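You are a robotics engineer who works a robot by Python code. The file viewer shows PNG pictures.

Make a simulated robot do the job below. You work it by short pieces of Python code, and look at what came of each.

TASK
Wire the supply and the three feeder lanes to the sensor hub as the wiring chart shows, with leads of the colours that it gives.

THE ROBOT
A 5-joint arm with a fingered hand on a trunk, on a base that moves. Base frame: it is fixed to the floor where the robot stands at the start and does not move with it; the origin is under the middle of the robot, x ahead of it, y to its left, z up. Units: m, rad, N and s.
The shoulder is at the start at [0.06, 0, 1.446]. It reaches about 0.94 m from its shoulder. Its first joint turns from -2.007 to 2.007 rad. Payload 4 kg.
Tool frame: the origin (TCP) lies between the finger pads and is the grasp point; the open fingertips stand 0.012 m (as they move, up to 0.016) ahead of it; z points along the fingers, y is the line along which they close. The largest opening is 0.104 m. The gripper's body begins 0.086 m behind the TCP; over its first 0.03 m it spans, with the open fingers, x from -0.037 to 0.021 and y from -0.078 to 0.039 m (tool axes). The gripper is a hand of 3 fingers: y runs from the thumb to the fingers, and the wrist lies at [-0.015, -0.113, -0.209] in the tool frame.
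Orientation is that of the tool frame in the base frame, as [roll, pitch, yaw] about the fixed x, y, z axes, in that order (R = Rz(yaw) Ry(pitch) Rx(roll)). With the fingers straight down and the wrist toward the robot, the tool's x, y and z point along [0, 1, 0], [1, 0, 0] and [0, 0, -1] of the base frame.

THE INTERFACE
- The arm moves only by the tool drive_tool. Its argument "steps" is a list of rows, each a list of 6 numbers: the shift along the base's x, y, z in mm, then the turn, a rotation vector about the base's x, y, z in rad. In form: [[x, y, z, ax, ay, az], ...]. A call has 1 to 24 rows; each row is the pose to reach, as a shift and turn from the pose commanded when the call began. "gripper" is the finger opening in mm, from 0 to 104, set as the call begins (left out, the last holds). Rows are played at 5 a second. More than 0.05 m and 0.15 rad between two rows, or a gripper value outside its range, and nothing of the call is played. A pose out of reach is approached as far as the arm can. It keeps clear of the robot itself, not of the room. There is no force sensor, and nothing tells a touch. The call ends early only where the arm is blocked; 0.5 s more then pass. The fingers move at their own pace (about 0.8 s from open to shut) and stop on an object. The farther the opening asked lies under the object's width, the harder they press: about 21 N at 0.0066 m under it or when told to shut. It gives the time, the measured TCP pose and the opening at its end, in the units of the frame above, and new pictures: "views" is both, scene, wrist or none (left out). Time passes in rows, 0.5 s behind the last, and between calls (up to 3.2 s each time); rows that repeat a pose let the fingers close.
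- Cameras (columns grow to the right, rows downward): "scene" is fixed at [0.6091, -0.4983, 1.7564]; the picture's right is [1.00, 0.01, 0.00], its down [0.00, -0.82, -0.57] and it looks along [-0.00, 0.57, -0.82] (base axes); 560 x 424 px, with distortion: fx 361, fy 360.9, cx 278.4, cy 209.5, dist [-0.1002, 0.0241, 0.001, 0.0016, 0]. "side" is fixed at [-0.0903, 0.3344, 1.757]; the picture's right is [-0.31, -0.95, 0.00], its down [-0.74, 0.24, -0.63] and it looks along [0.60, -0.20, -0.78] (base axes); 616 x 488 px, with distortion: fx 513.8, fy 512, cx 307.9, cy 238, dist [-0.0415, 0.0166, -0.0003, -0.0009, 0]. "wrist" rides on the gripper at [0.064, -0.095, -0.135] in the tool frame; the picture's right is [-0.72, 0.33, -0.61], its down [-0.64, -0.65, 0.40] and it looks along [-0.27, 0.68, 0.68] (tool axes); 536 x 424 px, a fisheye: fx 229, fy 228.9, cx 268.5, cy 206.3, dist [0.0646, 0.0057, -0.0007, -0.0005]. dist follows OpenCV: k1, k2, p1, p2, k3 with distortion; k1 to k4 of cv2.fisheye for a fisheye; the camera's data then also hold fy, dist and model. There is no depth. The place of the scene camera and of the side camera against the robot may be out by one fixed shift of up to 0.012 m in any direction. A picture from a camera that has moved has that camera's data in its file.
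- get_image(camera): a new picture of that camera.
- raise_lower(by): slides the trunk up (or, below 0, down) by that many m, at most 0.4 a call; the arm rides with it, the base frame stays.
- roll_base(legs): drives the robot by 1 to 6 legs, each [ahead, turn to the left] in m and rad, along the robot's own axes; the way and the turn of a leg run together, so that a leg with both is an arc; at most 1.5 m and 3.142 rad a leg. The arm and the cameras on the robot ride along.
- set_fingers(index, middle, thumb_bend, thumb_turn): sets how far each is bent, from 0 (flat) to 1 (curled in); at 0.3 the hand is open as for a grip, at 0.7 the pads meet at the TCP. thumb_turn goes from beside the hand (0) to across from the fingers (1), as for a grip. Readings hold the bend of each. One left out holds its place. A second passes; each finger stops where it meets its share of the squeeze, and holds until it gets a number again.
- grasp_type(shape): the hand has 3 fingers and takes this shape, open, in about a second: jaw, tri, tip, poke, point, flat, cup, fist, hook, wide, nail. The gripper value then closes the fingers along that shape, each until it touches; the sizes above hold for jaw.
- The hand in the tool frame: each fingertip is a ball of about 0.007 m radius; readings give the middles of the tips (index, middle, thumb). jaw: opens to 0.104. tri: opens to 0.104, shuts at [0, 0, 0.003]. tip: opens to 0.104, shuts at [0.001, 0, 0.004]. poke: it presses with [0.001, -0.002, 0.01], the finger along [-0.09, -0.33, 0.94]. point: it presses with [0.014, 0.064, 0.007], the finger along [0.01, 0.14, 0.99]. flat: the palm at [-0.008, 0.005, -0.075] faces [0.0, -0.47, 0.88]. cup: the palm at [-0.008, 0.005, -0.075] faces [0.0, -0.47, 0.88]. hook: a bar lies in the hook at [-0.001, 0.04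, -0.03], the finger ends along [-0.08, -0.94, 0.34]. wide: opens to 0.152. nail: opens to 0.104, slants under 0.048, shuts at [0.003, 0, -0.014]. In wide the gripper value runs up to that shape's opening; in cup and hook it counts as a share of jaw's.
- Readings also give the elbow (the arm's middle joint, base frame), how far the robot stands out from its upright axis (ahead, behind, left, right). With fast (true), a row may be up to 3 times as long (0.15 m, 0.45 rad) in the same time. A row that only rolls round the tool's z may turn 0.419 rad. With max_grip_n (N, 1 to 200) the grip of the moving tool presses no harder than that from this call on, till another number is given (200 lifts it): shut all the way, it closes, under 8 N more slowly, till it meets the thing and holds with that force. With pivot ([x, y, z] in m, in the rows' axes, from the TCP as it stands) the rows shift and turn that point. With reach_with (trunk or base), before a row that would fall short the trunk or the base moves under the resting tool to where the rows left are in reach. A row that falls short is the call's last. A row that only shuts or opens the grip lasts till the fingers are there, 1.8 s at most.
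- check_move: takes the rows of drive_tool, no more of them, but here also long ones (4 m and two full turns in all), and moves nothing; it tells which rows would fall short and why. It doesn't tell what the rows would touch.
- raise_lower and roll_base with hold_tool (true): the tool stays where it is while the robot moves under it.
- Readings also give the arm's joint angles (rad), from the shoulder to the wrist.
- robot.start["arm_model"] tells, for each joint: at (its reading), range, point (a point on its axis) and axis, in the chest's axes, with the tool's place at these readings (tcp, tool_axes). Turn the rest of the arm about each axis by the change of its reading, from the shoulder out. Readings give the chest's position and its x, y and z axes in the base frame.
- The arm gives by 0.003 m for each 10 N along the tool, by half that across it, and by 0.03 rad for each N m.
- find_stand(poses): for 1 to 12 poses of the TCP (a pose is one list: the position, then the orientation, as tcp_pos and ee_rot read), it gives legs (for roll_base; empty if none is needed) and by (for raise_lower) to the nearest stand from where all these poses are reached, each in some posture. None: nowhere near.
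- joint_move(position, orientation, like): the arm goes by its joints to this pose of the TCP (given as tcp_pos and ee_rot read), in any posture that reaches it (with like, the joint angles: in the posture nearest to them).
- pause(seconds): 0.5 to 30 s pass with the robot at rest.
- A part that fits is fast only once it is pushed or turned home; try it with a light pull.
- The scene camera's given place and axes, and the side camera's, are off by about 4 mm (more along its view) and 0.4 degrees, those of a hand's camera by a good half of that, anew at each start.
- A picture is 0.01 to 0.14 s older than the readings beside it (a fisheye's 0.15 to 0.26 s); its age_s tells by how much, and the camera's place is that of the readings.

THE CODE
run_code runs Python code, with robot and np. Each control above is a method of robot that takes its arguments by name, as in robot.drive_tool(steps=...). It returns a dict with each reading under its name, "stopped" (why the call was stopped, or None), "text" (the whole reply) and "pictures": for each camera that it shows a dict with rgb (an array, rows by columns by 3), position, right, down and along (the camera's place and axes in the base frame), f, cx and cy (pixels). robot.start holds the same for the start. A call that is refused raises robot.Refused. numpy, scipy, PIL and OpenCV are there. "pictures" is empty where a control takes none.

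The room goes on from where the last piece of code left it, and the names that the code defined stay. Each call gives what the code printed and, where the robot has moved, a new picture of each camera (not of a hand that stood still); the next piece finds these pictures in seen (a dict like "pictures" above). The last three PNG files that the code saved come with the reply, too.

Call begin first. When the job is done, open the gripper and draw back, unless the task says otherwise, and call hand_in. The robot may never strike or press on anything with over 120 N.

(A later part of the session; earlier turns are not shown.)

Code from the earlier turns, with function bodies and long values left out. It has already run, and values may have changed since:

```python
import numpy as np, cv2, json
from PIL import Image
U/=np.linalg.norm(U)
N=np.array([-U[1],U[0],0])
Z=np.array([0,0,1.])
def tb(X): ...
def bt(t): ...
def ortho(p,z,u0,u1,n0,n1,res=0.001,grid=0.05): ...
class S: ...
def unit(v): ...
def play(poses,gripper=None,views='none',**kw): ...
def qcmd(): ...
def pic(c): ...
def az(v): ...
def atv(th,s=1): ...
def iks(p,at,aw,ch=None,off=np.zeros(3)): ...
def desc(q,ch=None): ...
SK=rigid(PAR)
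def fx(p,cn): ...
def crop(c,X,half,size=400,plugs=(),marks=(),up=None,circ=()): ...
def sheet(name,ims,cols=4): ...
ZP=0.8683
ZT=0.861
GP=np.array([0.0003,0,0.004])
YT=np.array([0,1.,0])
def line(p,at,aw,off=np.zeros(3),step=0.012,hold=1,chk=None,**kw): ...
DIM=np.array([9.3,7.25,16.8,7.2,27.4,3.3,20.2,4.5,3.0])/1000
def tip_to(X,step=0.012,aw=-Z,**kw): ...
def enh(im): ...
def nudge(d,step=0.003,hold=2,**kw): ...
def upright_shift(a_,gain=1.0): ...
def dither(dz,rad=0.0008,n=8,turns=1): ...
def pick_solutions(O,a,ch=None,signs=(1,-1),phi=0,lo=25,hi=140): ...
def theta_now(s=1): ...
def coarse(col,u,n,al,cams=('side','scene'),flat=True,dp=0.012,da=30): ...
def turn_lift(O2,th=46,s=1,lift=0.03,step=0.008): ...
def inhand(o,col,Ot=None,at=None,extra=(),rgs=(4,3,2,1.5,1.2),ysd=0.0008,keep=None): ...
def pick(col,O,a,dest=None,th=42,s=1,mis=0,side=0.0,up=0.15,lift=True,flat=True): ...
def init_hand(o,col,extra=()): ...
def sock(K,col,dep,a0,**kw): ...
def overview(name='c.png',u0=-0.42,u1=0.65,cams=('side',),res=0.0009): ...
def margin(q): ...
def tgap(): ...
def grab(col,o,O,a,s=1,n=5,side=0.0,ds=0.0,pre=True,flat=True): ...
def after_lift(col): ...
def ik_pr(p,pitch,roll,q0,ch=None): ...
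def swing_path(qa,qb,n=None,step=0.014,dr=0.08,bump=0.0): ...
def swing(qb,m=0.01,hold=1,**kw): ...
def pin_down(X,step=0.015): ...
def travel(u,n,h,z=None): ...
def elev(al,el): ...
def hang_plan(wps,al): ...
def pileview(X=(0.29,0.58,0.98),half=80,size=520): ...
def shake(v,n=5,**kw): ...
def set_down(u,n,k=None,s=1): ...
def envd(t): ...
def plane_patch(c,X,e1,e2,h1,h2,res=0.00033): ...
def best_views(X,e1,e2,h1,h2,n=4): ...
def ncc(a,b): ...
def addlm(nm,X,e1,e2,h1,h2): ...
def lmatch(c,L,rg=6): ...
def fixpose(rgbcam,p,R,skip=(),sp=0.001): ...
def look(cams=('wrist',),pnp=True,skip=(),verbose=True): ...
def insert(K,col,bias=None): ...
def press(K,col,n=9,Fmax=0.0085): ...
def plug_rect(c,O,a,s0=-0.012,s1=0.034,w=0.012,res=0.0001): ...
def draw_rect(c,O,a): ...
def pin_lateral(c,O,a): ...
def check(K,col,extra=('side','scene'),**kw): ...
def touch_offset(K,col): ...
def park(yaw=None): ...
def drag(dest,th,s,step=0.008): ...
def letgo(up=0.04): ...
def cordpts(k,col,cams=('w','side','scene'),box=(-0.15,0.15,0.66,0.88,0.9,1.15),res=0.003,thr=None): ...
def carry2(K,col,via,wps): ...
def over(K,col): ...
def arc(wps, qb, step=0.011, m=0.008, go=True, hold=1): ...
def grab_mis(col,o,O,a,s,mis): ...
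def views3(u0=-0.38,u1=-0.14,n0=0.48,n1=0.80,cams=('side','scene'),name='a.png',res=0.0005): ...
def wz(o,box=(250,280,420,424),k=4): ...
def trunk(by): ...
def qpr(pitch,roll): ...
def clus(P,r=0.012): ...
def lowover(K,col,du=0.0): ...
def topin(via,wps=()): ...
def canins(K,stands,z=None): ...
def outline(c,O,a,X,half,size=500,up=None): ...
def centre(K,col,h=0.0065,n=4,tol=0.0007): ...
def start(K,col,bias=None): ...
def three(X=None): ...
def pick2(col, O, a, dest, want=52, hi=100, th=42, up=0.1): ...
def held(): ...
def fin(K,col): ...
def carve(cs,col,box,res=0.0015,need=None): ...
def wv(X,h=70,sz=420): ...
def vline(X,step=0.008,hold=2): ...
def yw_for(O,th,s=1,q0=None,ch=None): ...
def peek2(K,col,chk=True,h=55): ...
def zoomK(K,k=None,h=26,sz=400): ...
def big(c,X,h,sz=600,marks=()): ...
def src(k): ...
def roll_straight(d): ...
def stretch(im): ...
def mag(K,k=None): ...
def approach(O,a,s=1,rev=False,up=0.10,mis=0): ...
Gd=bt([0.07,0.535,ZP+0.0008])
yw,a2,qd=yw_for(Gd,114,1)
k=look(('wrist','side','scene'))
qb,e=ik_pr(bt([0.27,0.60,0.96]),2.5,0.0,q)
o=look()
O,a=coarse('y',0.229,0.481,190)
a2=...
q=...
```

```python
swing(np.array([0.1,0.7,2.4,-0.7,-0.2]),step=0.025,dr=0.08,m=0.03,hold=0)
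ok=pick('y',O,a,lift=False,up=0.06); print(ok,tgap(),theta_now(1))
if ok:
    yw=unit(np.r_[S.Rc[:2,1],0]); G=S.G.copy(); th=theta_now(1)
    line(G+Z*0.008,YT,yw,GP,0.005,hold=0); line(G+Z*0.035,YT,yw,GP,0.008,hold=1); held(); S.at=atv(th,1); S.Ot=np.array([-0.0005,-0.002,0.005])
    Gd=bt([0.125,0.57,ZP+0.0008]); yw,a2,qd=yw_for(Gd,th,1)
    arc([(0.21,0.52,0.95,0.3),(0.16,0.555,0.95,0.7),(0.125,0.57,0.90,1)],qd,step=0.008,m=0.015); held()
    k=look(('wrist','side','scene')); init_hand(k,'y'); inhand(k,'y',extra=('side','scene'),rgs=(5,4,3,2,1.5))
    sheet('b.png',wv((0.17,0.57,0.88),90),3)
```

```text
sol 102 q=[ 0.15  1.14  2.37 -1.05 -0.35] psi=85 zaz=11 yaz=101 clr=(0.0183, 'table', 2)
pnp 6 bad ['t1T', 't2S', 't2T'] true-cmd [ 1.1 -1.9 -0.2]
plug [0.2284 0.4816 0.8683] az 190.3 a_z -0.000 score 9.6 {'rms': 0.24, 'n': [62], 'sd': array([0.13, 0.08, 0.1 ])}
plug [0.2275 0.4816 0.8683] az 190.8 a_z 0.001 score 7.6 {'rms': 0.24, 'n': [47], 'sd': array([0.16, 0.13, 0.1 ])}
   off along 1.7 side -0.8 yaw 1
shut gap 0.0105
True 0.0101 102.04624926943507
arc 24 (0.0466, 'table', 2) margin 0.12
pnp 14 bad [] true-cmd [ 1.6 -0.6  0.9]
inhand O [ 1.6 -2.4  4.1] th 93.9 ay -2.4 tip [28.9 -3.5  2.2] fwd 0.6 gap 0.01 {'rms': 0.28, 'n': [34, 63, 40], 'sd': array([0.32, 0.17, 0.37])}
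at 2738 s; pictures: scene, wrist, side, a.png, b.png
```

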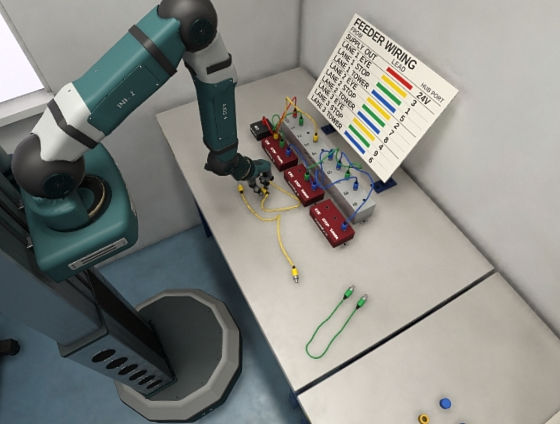

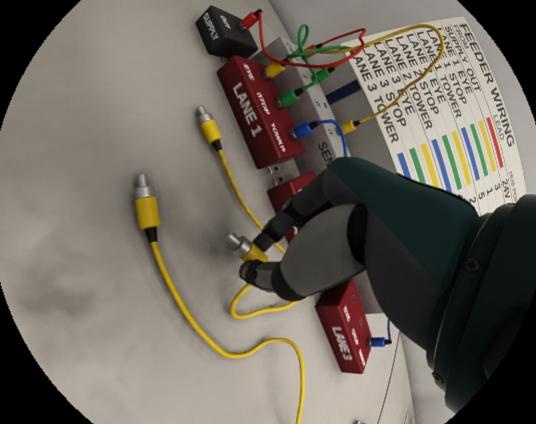

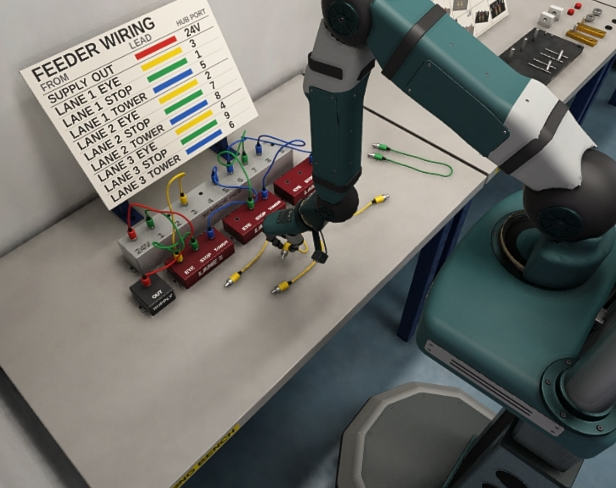

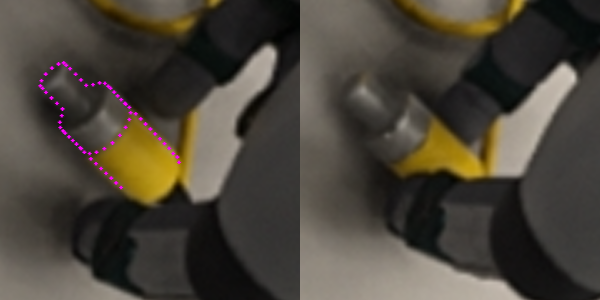

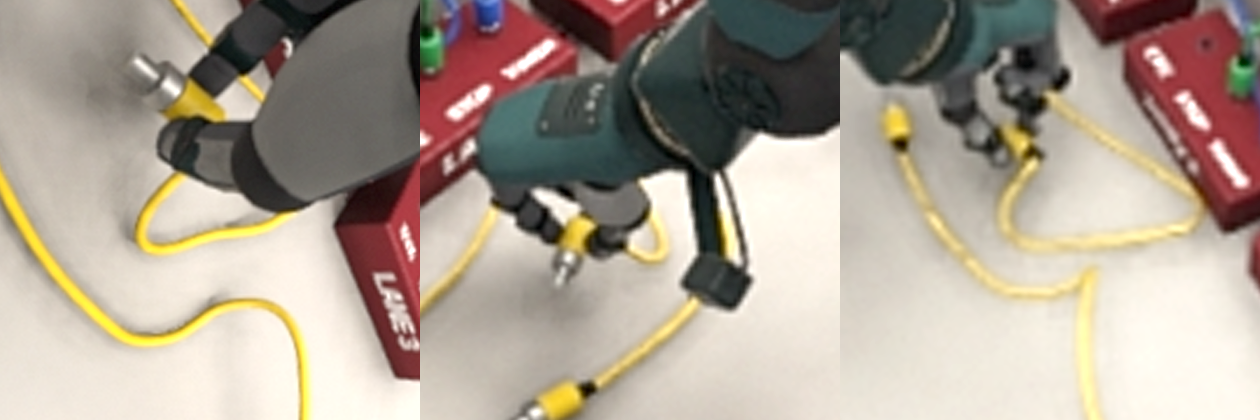

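```python
set_down(0.115,0.573,k); turn_lift(bt([0.105,0.578,0]),42,1); held(); S.ims=[]; after_lift('y'); sheet('a.png',S.ims,3)
k=look(('wrist','side','scene'),verbose=False)
for col in 'rgyb': print(col,[c for c in clus(cordpts(k,col,box=(-0.10,0.14,0.67,0.85,0.945,1.13),res=0.002),0.016) if c[1]>25])
Image.fromarray(enh(crop(k['w'],bt([0.0,0.76,0.98]),85,800,up=Z))).save('b.png')
```

```text
lifted gap 0.0062 theta 42
pnp 19 bad [] true-cmd [ 0.5 -1.  -0.1]
inhand O [-0.4 -2.4  3.4] th 50.2 ay -4.6 tip [20.6 -4.6 20.9] fwd -0.1 gap 0.0062 {'rms': 0.35, 'n': [48, 45, 42], 'sd': array([0.27, 0.18, 0.36])}
r [([-0.082, 0.798, 0.947], 60), ([-0.072, 0.79, 1.02], 235), ([-0.064, 0.781, 1.028], 43), ([-0.049, 0.752, 1.023], 226), ([-0.041, 0.769, 0.999], 101), ([-0.029, 0.679, 0.948], 122), ([-0.022, 0.714, 1.018], 88), ([-0.012, 0.674, 0.971], 131), ([-0.009, 0.694, 0.99], 142)]
g [([-0.08, 0.717, 0.971], 129), ([-0.047, 0.697, 0.958], 581), ([-0.043, 0.796, 0.953], 628), ([-0.034, 0.689, 0.971], 330), ([-0.016, 0.709, 0.953], 332), ([-0.023, 0.682, 0.987], 55)]
y [([-0.042, 0.711, 0.966], 180), ([-0.047, 0.778, 0.999], 32), ([-0.038, 0.69, 0.949], 33), ([-0.032, 0.718, 0.989], 139), ([-0.026, 0.726, 1.01], 122), ([-0.02, 0.681, 0.967], 51), ([-0.023, 0.727, 1.037], 288), ([-0.02, 0.727, 1.064], 295), ([-0.009, 0.722, 1.09], 309), ([0.013, 0.718, 1.094], 449), ([0.026, 0.733, 1.077], 335), ([0.032, 0.75, 1.057], 304), ([0.037, 0.77, 1.036], 386), ([0.043, 0.787, 1.016], 377), ([0.047, 0.797, 0.953], 978), ([0.046, 0.797, 0.991], 350), ([0.047, 0.798, 0.973], 88)]
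b [([0.052, 0.71, 0.953], 380), ([0.075, 0.714, 0.951], 363), ([0.095, 0.712, 0.946], 106), ([0.113, 0.677, 1.017], 156), ([0.126, 0.79, 1.056], 332), ([0.13, 0.767, 1.055], 339), ([0.126, 0.777, 0.957], 785), ([0.132, 0.794, 0.953], 221), ([0.131, 0.846, 1.002], 107), ([0.127, 0.694, 0.99], 195)]
at 2751 s; pictures: scene, wrist, side, a.png, b.png
```

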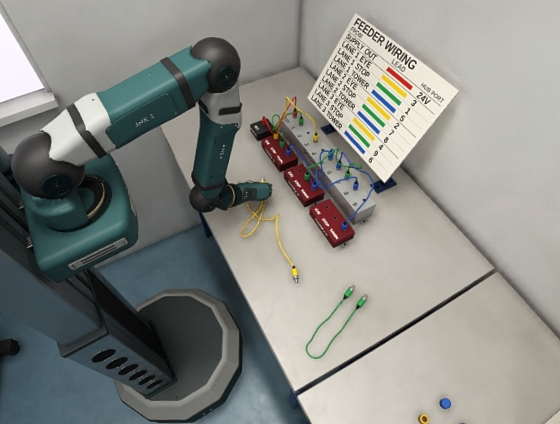

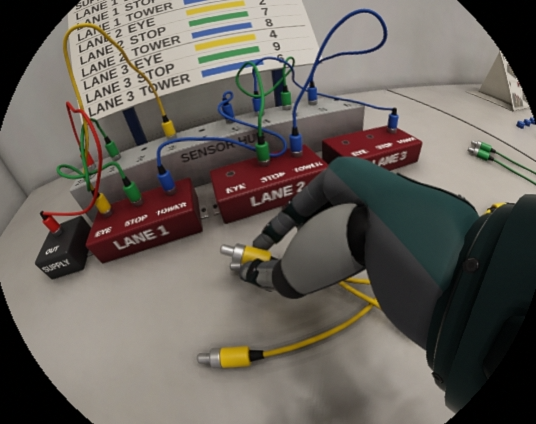

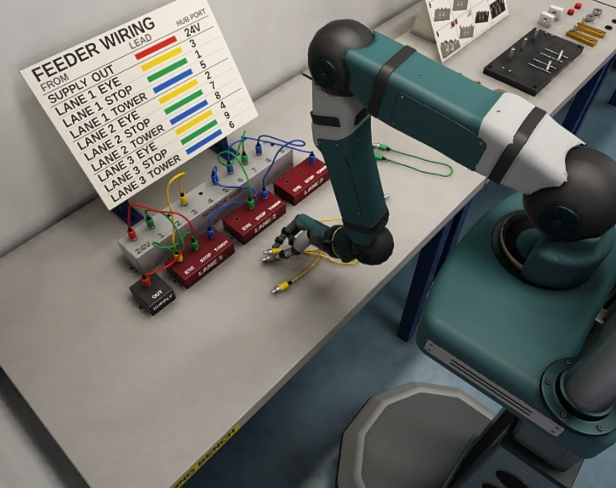

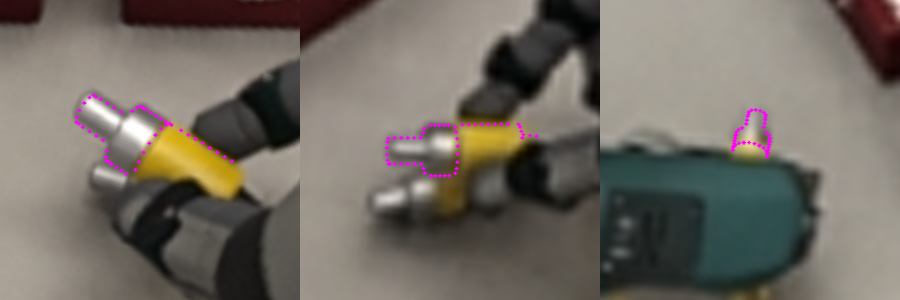

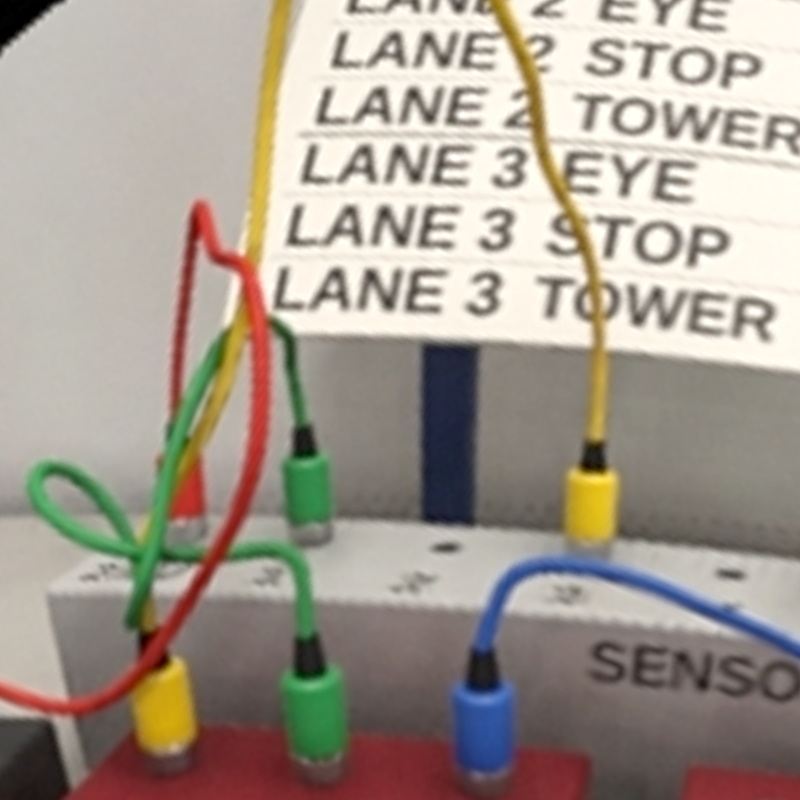

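```python
sheet('a.png',[enh(crop(k['scene'],bt([0.15,0.55,0.88]),45,600,up=Z)),enh(crop(k['side'],bt([0.15,0.55,0.88]),65,600,up=Z))],2)
nudge(Z*0.04,step=0.008,hold=2); held()
k=look(('wrist','side','scene'),verbose=False)
sheet('b.png',[enh(crop(k['scene'],bt([0.15,0.55,0.89]),45,600,up=Z)),enh(crop(k['side'],bt([0.15,0.55,0.89]),65,600,up=Z))],2)
```

```text
at 2753 s; pictures: scene, wrist, side, a.png, b.png
```

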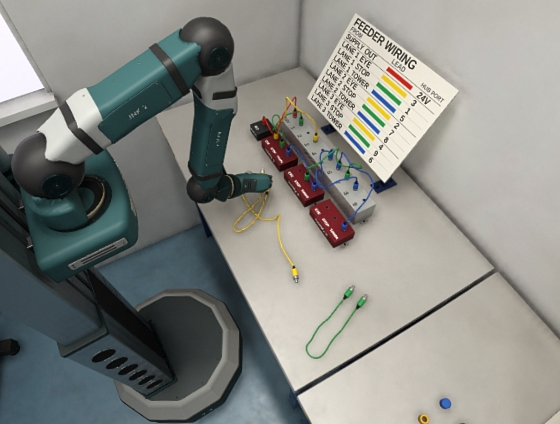

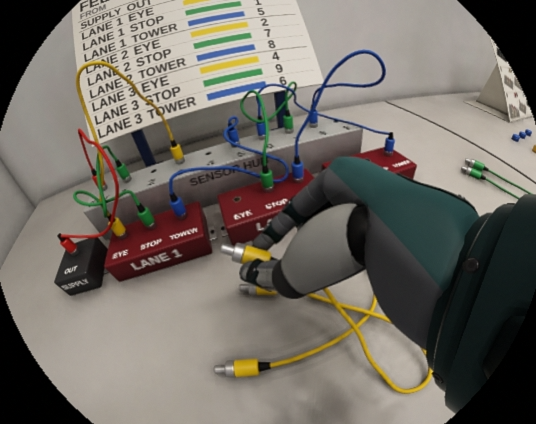

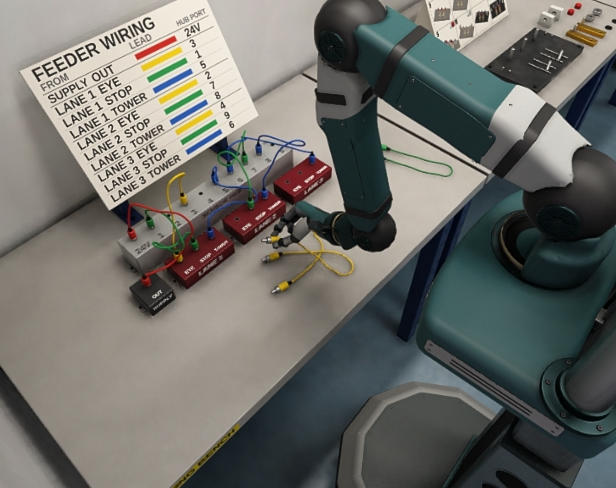

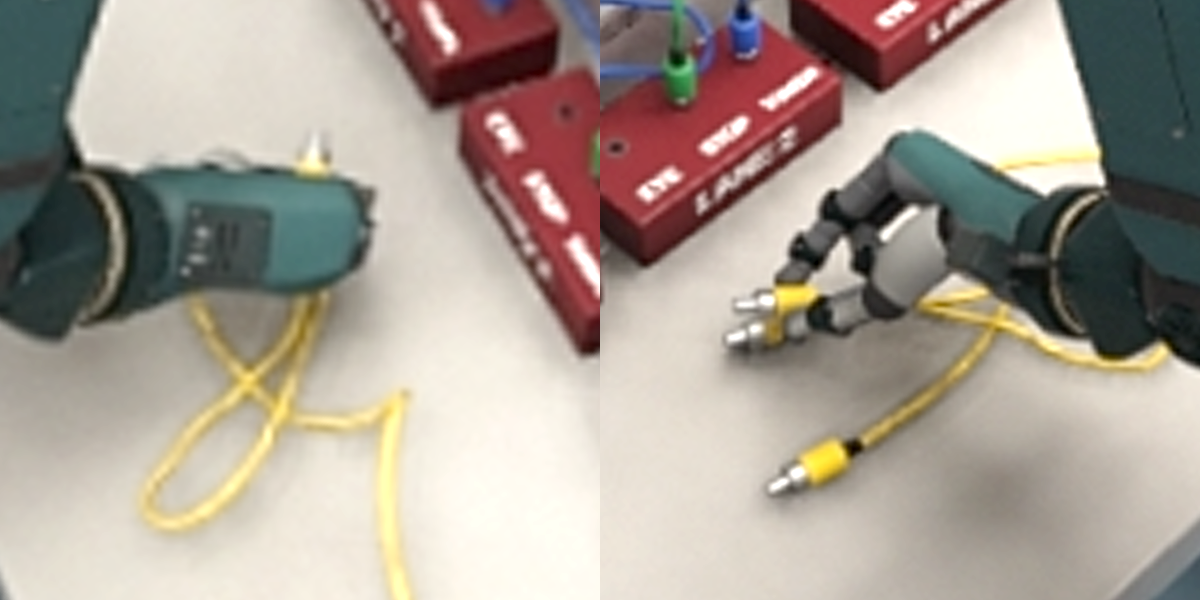

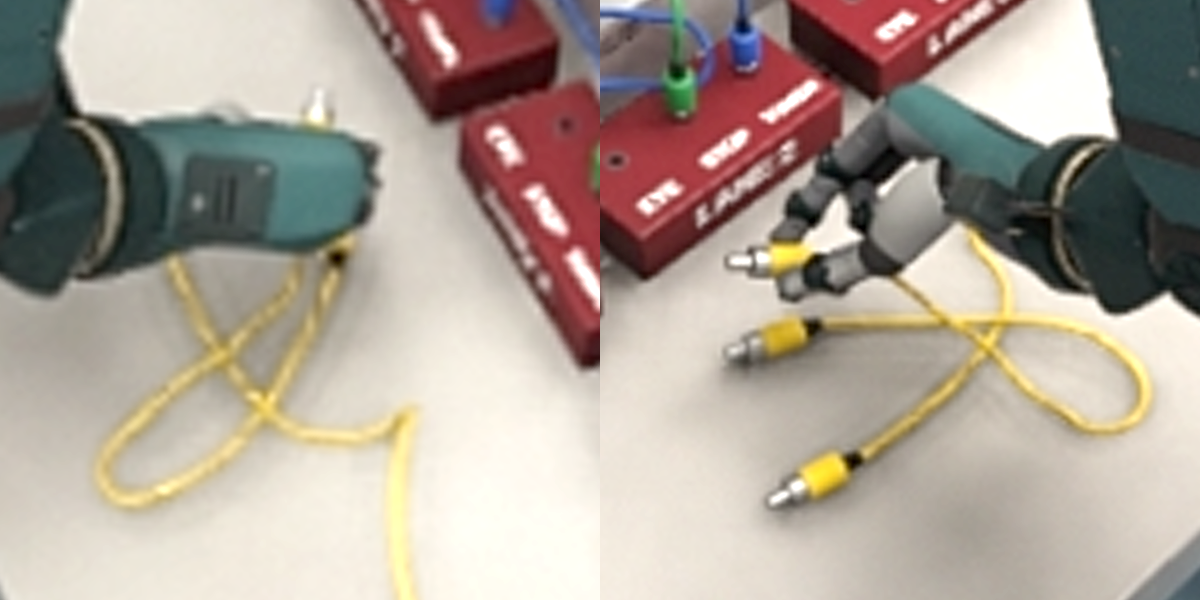

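```python
S.K='2'; topin((0.10,0.62,0.985),[(0.085,0.68,0.98)])
a1=three((0.01,0.72,1.0))
for w in [(0.05,0.72,0.975),(0.025,0.75,0.965)]: tip_to(bt(w),0.007,hold=0,chk=0.01); held()
play([(S.pc,S.Rc)]*2); sheet('a.png',a1+three((0.0,0.74,1.0)),3)
```

```text
q=[-0.19  0.87  2.33 -1.15 -1.04] psi=105 zaz=62 yaz=148 clr=(0.1167, 'plugs', 2)
at 2769 s; pictures: scene, wrist, side, a.png
```

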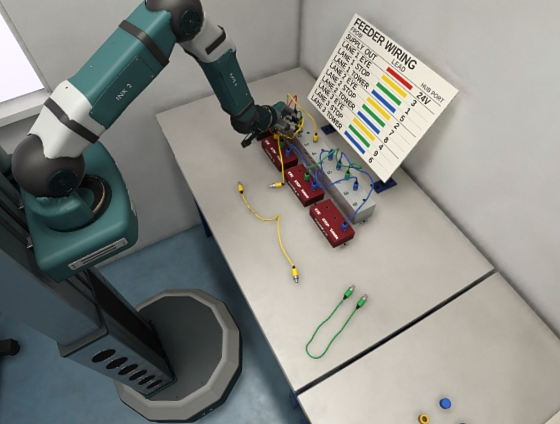

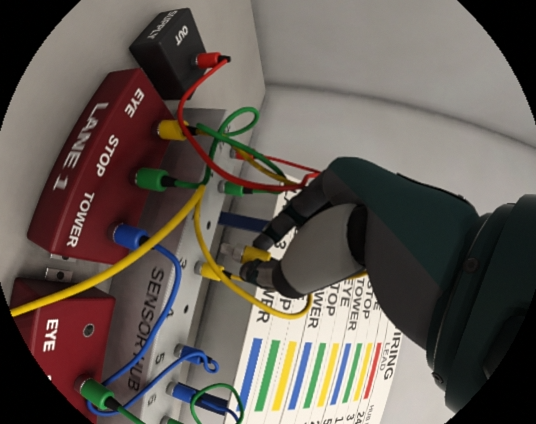

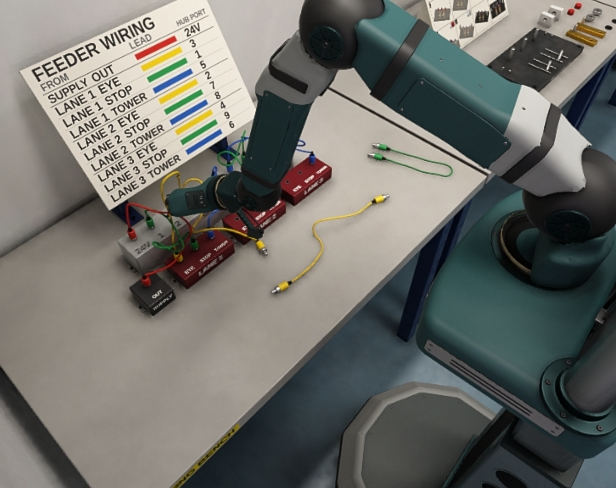

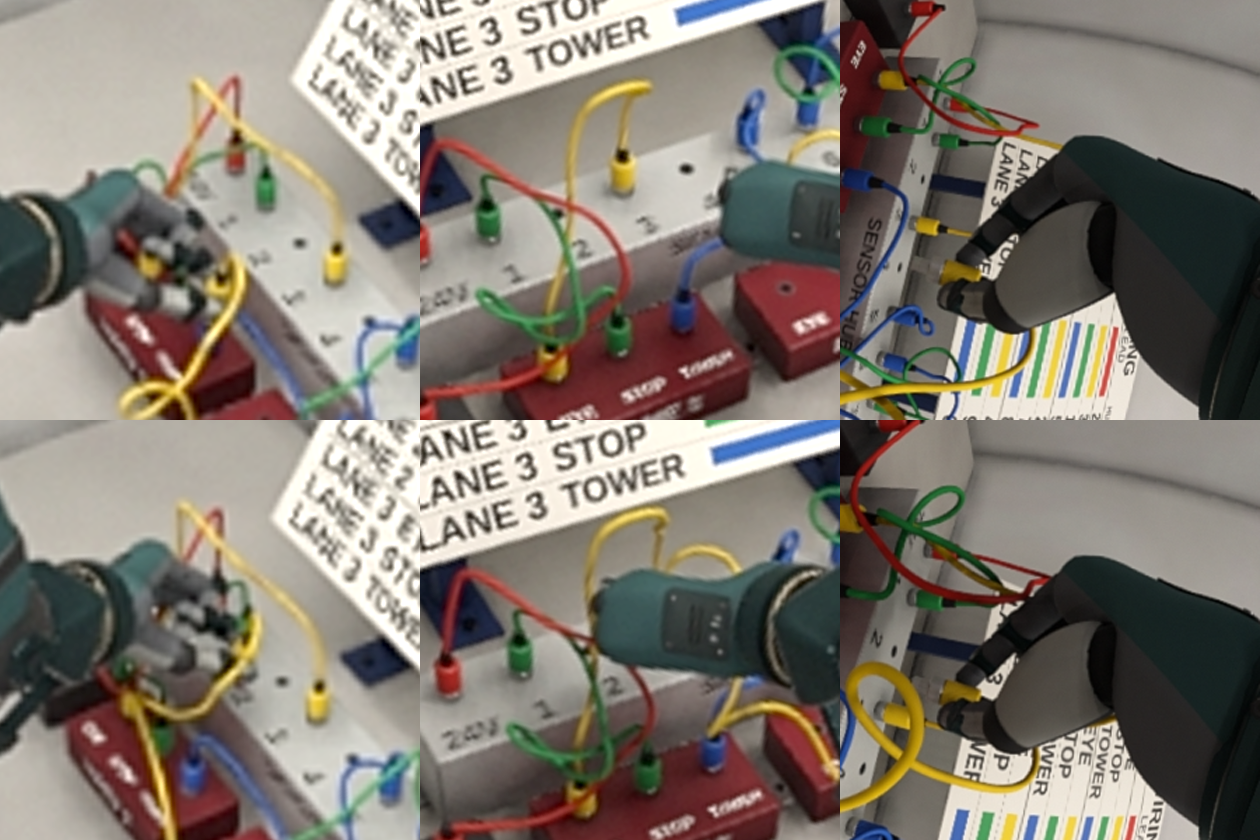

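```python
K='2'; tip_to(bt([0.008,0.778,0.958]),0.007,hold=0,chk=0.01); held(); over(K,'y'); sheet('b.png',three((0.0,0.76,0.99)),3); sheet('c.png',mag(K,S.k),4)
```

```text
pnp 8 bad [] true-cmd [ 0.4  0.1 -0.2]
inhand O [-0.2 -2.4  4.3] th 55.5 ay -2.9 tip [22.4 -3.8 19.8] fwd 1.0 gap 0.0063 {'rms': 0.29, 'n': [33, 0, 42], 'sd': array([0.27, 0.21, 0.13])}
  lat 0.2 q 1.83 tip-socket [-1.1 -7.3 29.1] axis [-0.068 -0.07  -0.995]
pnp 5 bad [] true-cmd [1.  0.6 0.4]
inhand O [-0.1 -2.2  4. ] th 56.3 ay -1.2 tip [22.7 -2.7 19.2] fwd 0.7 gap 0.0068 {'rms': 0.23, 'n': [28, 0, 30], 'sd': array([0.22, 0.18, 0.12])}
  lat -1.5 q 1.68 tip-socket [-2.6 -0.   7.4] axis [-0.079 -0.008 -0.997]
at 2775 s; pictures: scene, wrist, side, a.png, b.png, c.png
```

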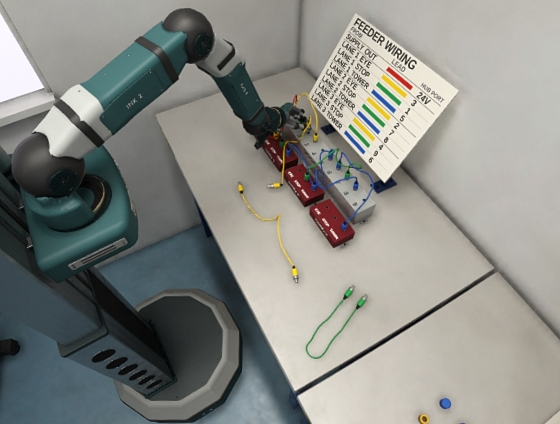

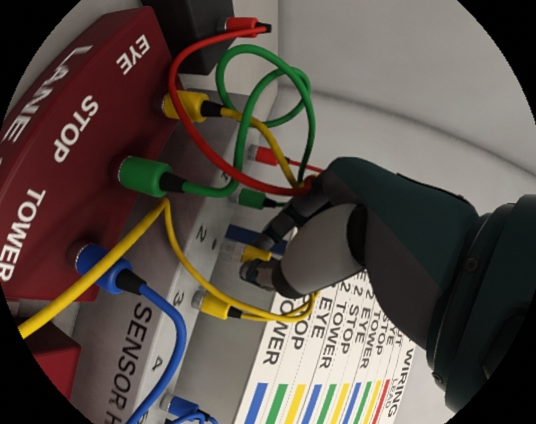

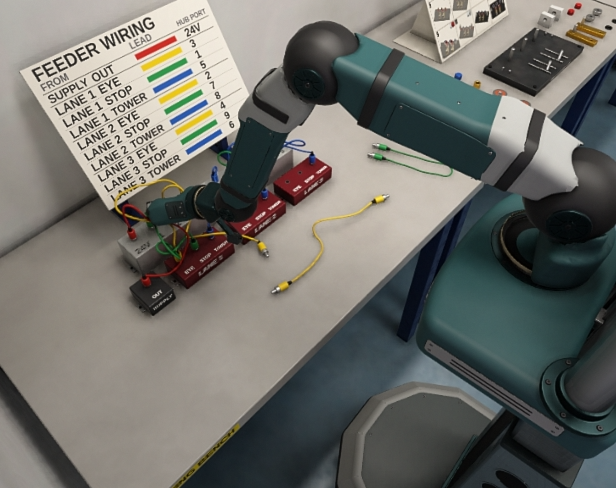

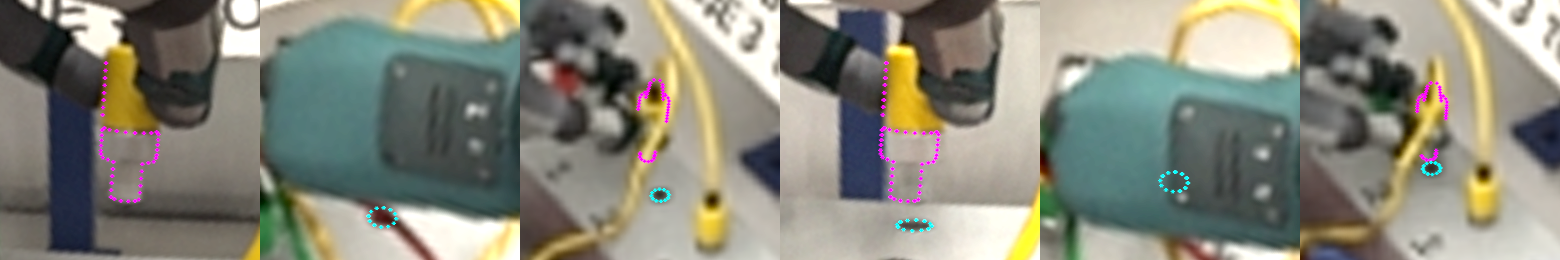

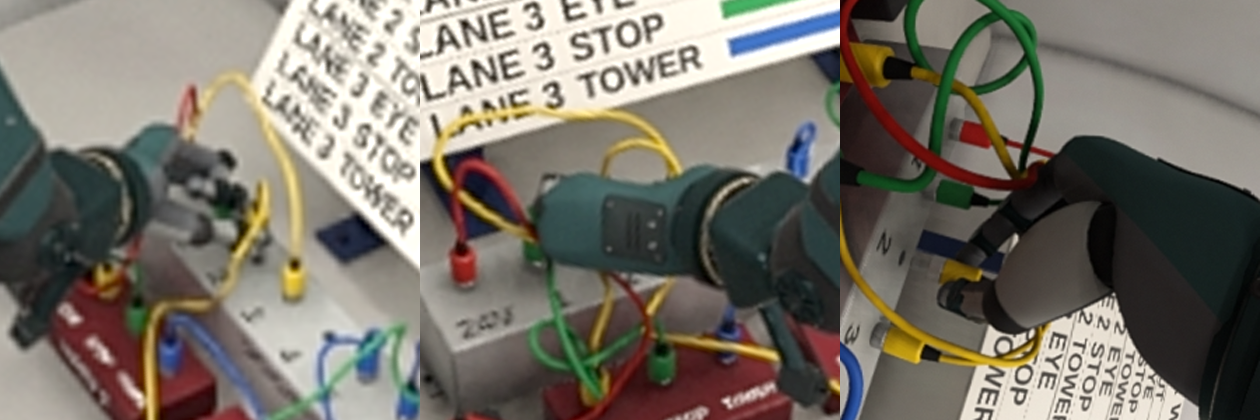

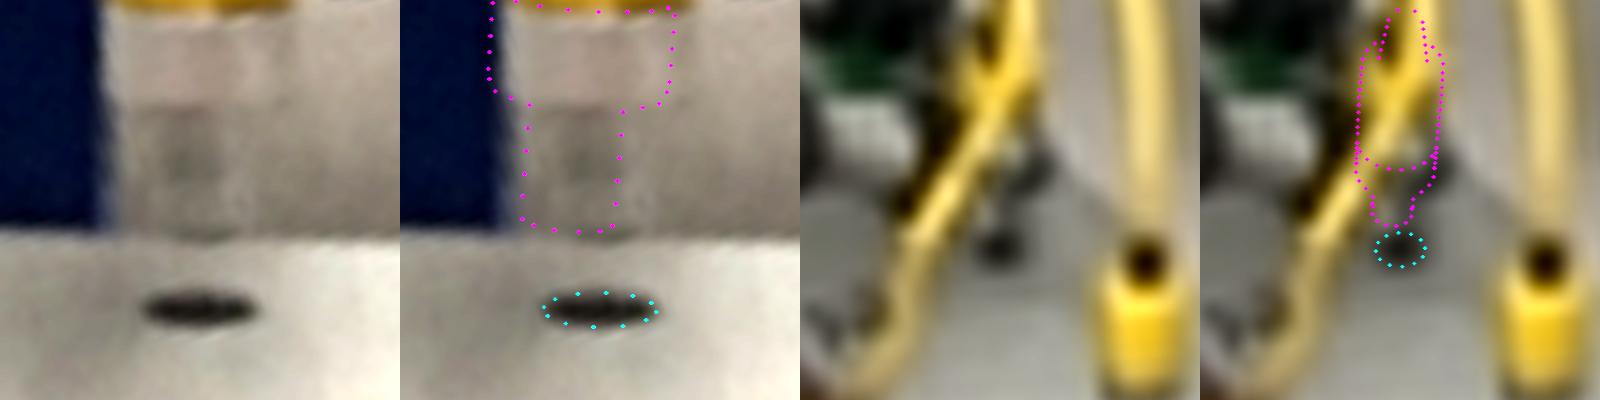

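```python
def check2(K,col,extra=('scene',),keep=(0.0007,0.035),**kw):
    k=look(('wrist','scene','side'),verbose=True); O_,a_=inhand(k,col,extra=extra,keep=keep,**kw)
    S.e=k['p']-S.pc; S.d=O_+a_*DIM[4]-SK[K]; S.k=k
    print('  tip-socket',np.round(tb(S.d)*1000,1),'axis',np.round(tb(a_),3)); return k
S.Ot=np.array([-0.0002,-0.0024,0.0042]); a_=atv(56,1); a_[1]=-0.045; S.at=unit(a_)
k=check2(K,'y')
def mag(K,k=None,h=0.012):
    k=k or look(('wrist','scene'),verbose=False)
    if 'scene' not in k: k['scene']=fx(pic('scene'),'scene')
    return [stretch(crop(k['w'],SK[K]+Z*h,24,400,up=Z)),stretch(crop(k['w'],SK[K]+Z*h,24,400,[S.plug],up=Z,circ=[(SK[K],0.0045)])),stretch(crop(k['scene'],SK[K]+Z*0.012,11,400,up=Z)),stretch(crop(k['scene'],SK[K]+Z*0.012,11,400,[S.plug],up=Z,circ=[(SK[K],0.0045)]))]
sheet('a.png',mag(K,k,0.014),4); print(tb(k['scene']['position']),tb(k['w']['position']))
```

```text
pnp 5 bad [] true-cmd [1.  0.6 0.4]
inhand O [-0.1 -2.2  3.9] th 56.5 ay -1.1 tip [22.7 -2.7 19. ] fwd 0.6 gap 0.0068 {'rms': 0.21, 'n': [26, 30], 'sd': array([0.22, 0.18, 0.12])}
  tip-socket [-0.9  0.   7.3] axis [-0.041 -0.005 -0.999]
[0.7407 0.2918 1.7585] [0.0208 0.623  0.9826]
at 2775 s; pictures: scene, wrist, side, a.png
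```

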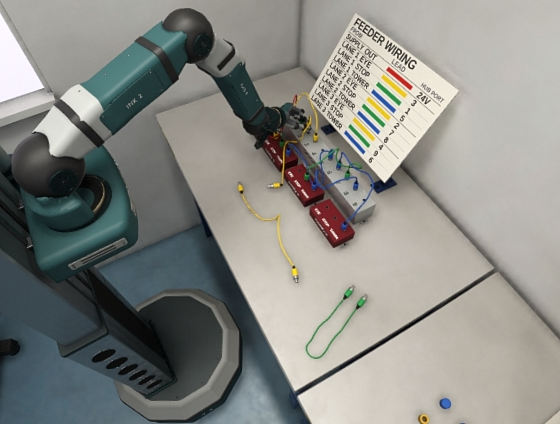

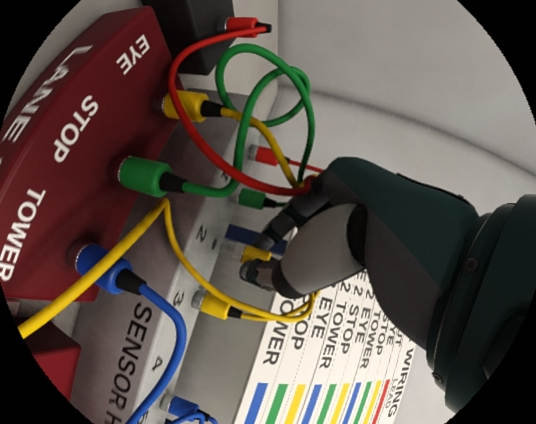

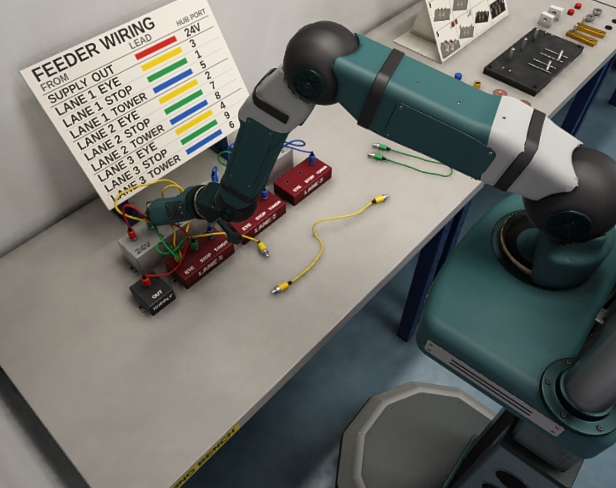

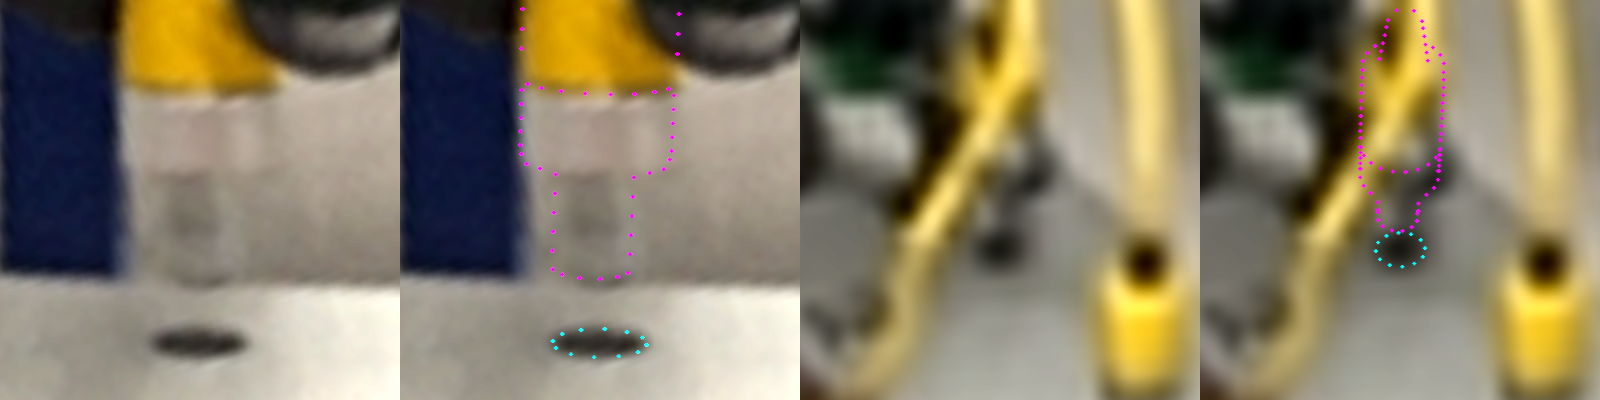

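```python
nudge(U*0.0003-N*0.0004-Z*0.0046,hold=3); k=check2(K,'y'); sheet('a.png',mag(K,k,0.011),4)
```

```text
pnp 5 bad [] true-cmd [0.5 0.3 0.1]
inhand O [-0.1 -2.3  3.7] th 56.5 ay -0.6 tip [22.7 -2.5 18.9] fwd 0.5 gap 0.0068 {'rms': 0.24, 'n': [29, 30], 'sd': array([0.23, 0.18, 0.12])}
  tip-socket [-1.4 -0.7  2.5] axis [-0.05  -0.001 -0.999]
at 2777 s; pictures: scene, wrist, side, a.png
```

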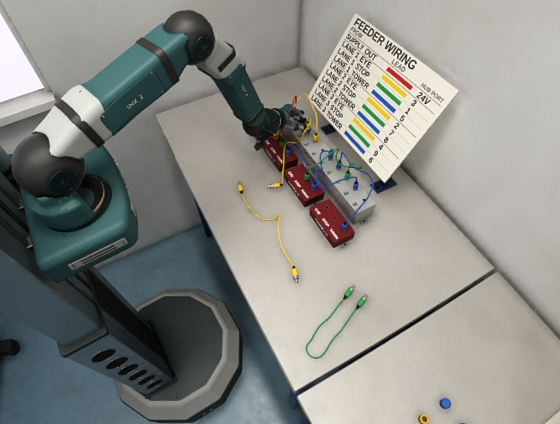

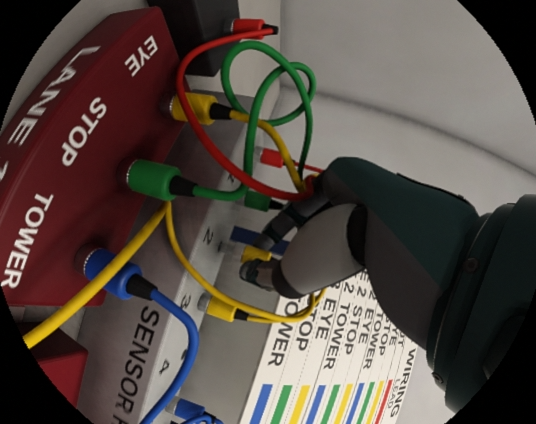

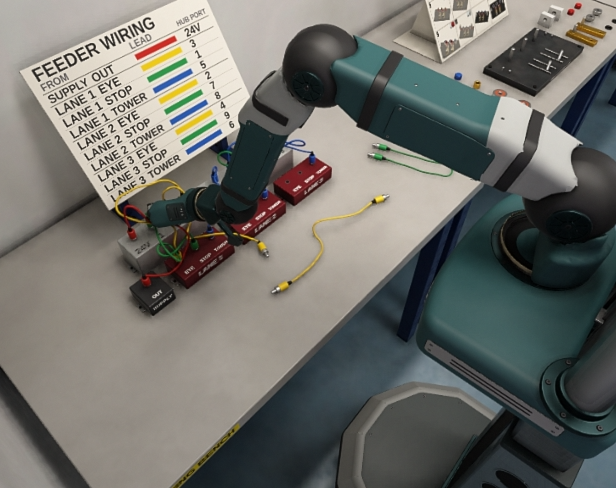

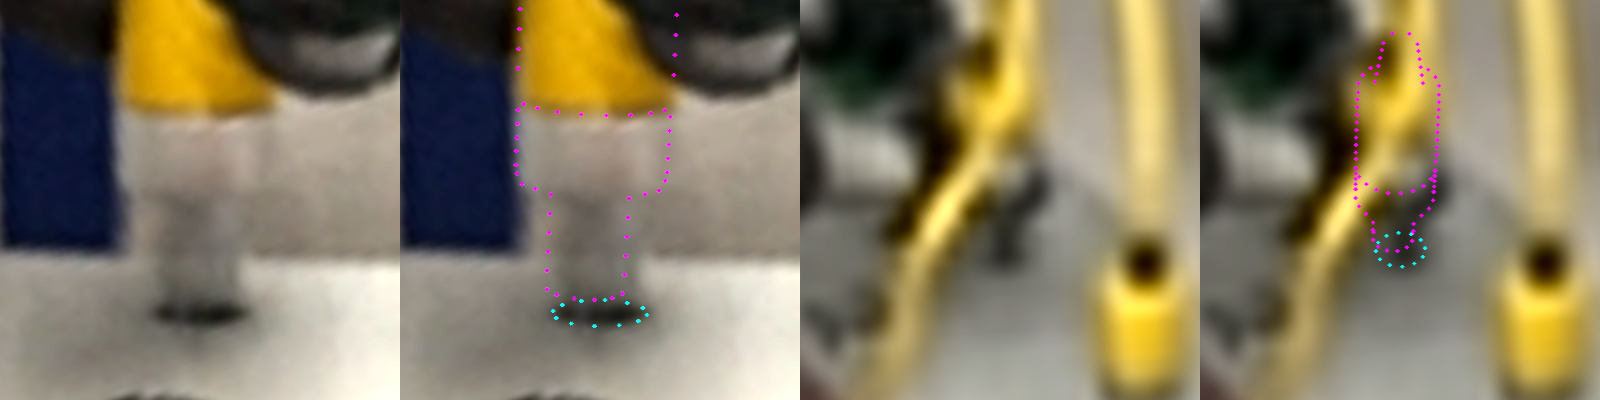

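```python
nudge(U*0.0003+N*0.0003-Z*0.0012,hold=1); S.loaded=True; S.e0=S.e.copy()
dither(0.0016,0.0011); dither(0.002,0.0009); S.ims=[]; a_,al,fw=sock(K,'y',0.0015,-Z); sheet('a.png',mag(K,S.k,0.011),4)
```

```text
dep 1.5 lean 1,-5 give 0.1 pnp 7 al -2.0 fw -1.0 gap 4
at 2783 s; pictures: scene, wrist, side, a.png
```

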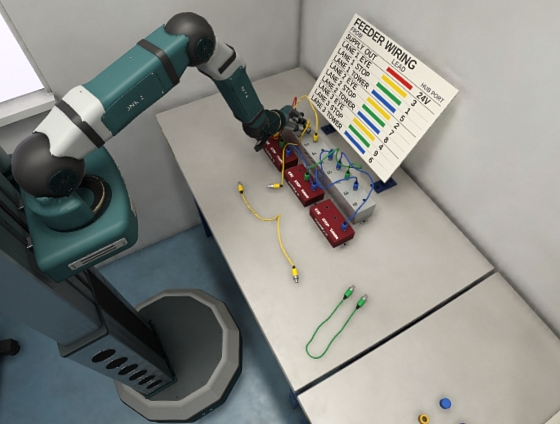

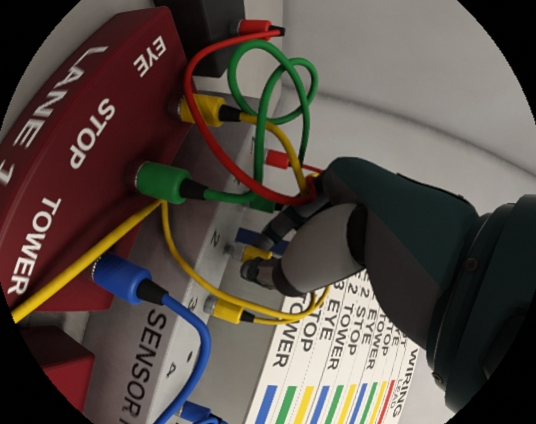

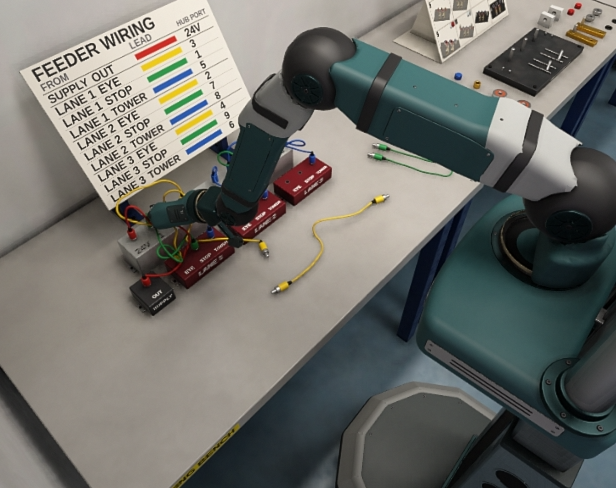

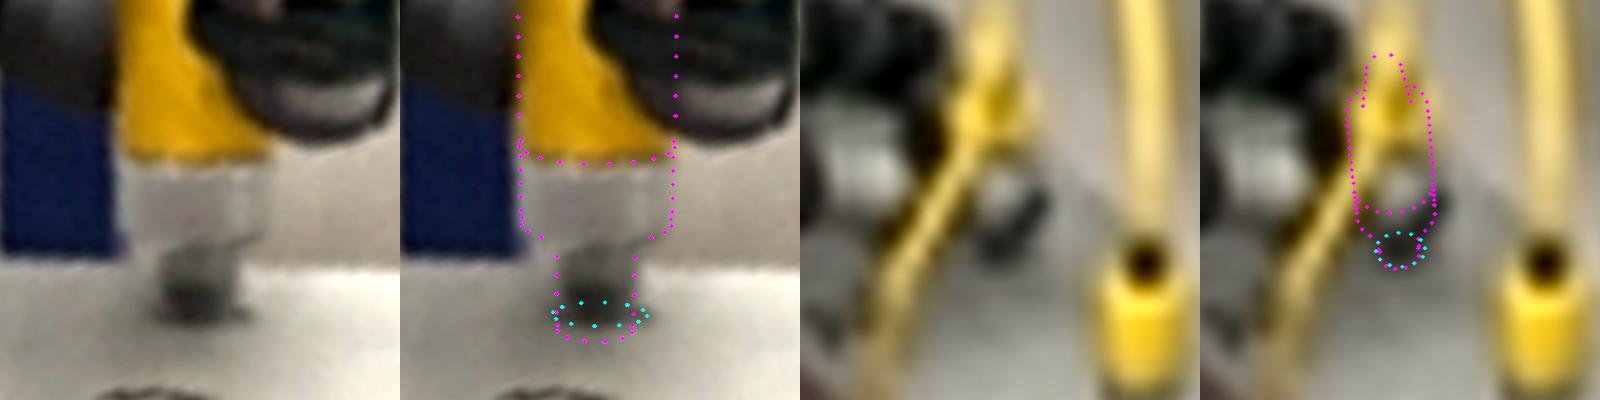

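```python
def deeper(K,col,a_,n=4):
    ims=[]
    for i in range(n):
        d=upright_shift(a_,0.4); d*=min(1,0.0009/(np.linalg.norm(d)+1e-9)); nudge(d,hold=0)
        dither(0.0016,0.0006); a_,al,fw=sock(K,col,S.dep+0.001,a_,rgs=(4,3,2,1.5,1.2)); ims+=mag(K,S.k,0.011)[:2]
        if S.dep>0.0037 or S.e[2]>0.004 or abs(fw)>0.004: break
    sheet('a.png',ims,4); return a_
a_=deeper(K,'y',a_)
```

```text
dep 2.3 lean -0,-1 give 1.3 pnp 7 al -1.0 fw -0.7 gap 2
 dep 2.6 lean -1,1 give 2.2 pnp 6 al -1.4 fw -0.6 gap 2
 dep 4.0 lean -1,-1 give 2.3 pnp 7 al -1.4 fw -0.6 gap 1
at 2792 s; pictures: scene, wrist, side, a.png
```

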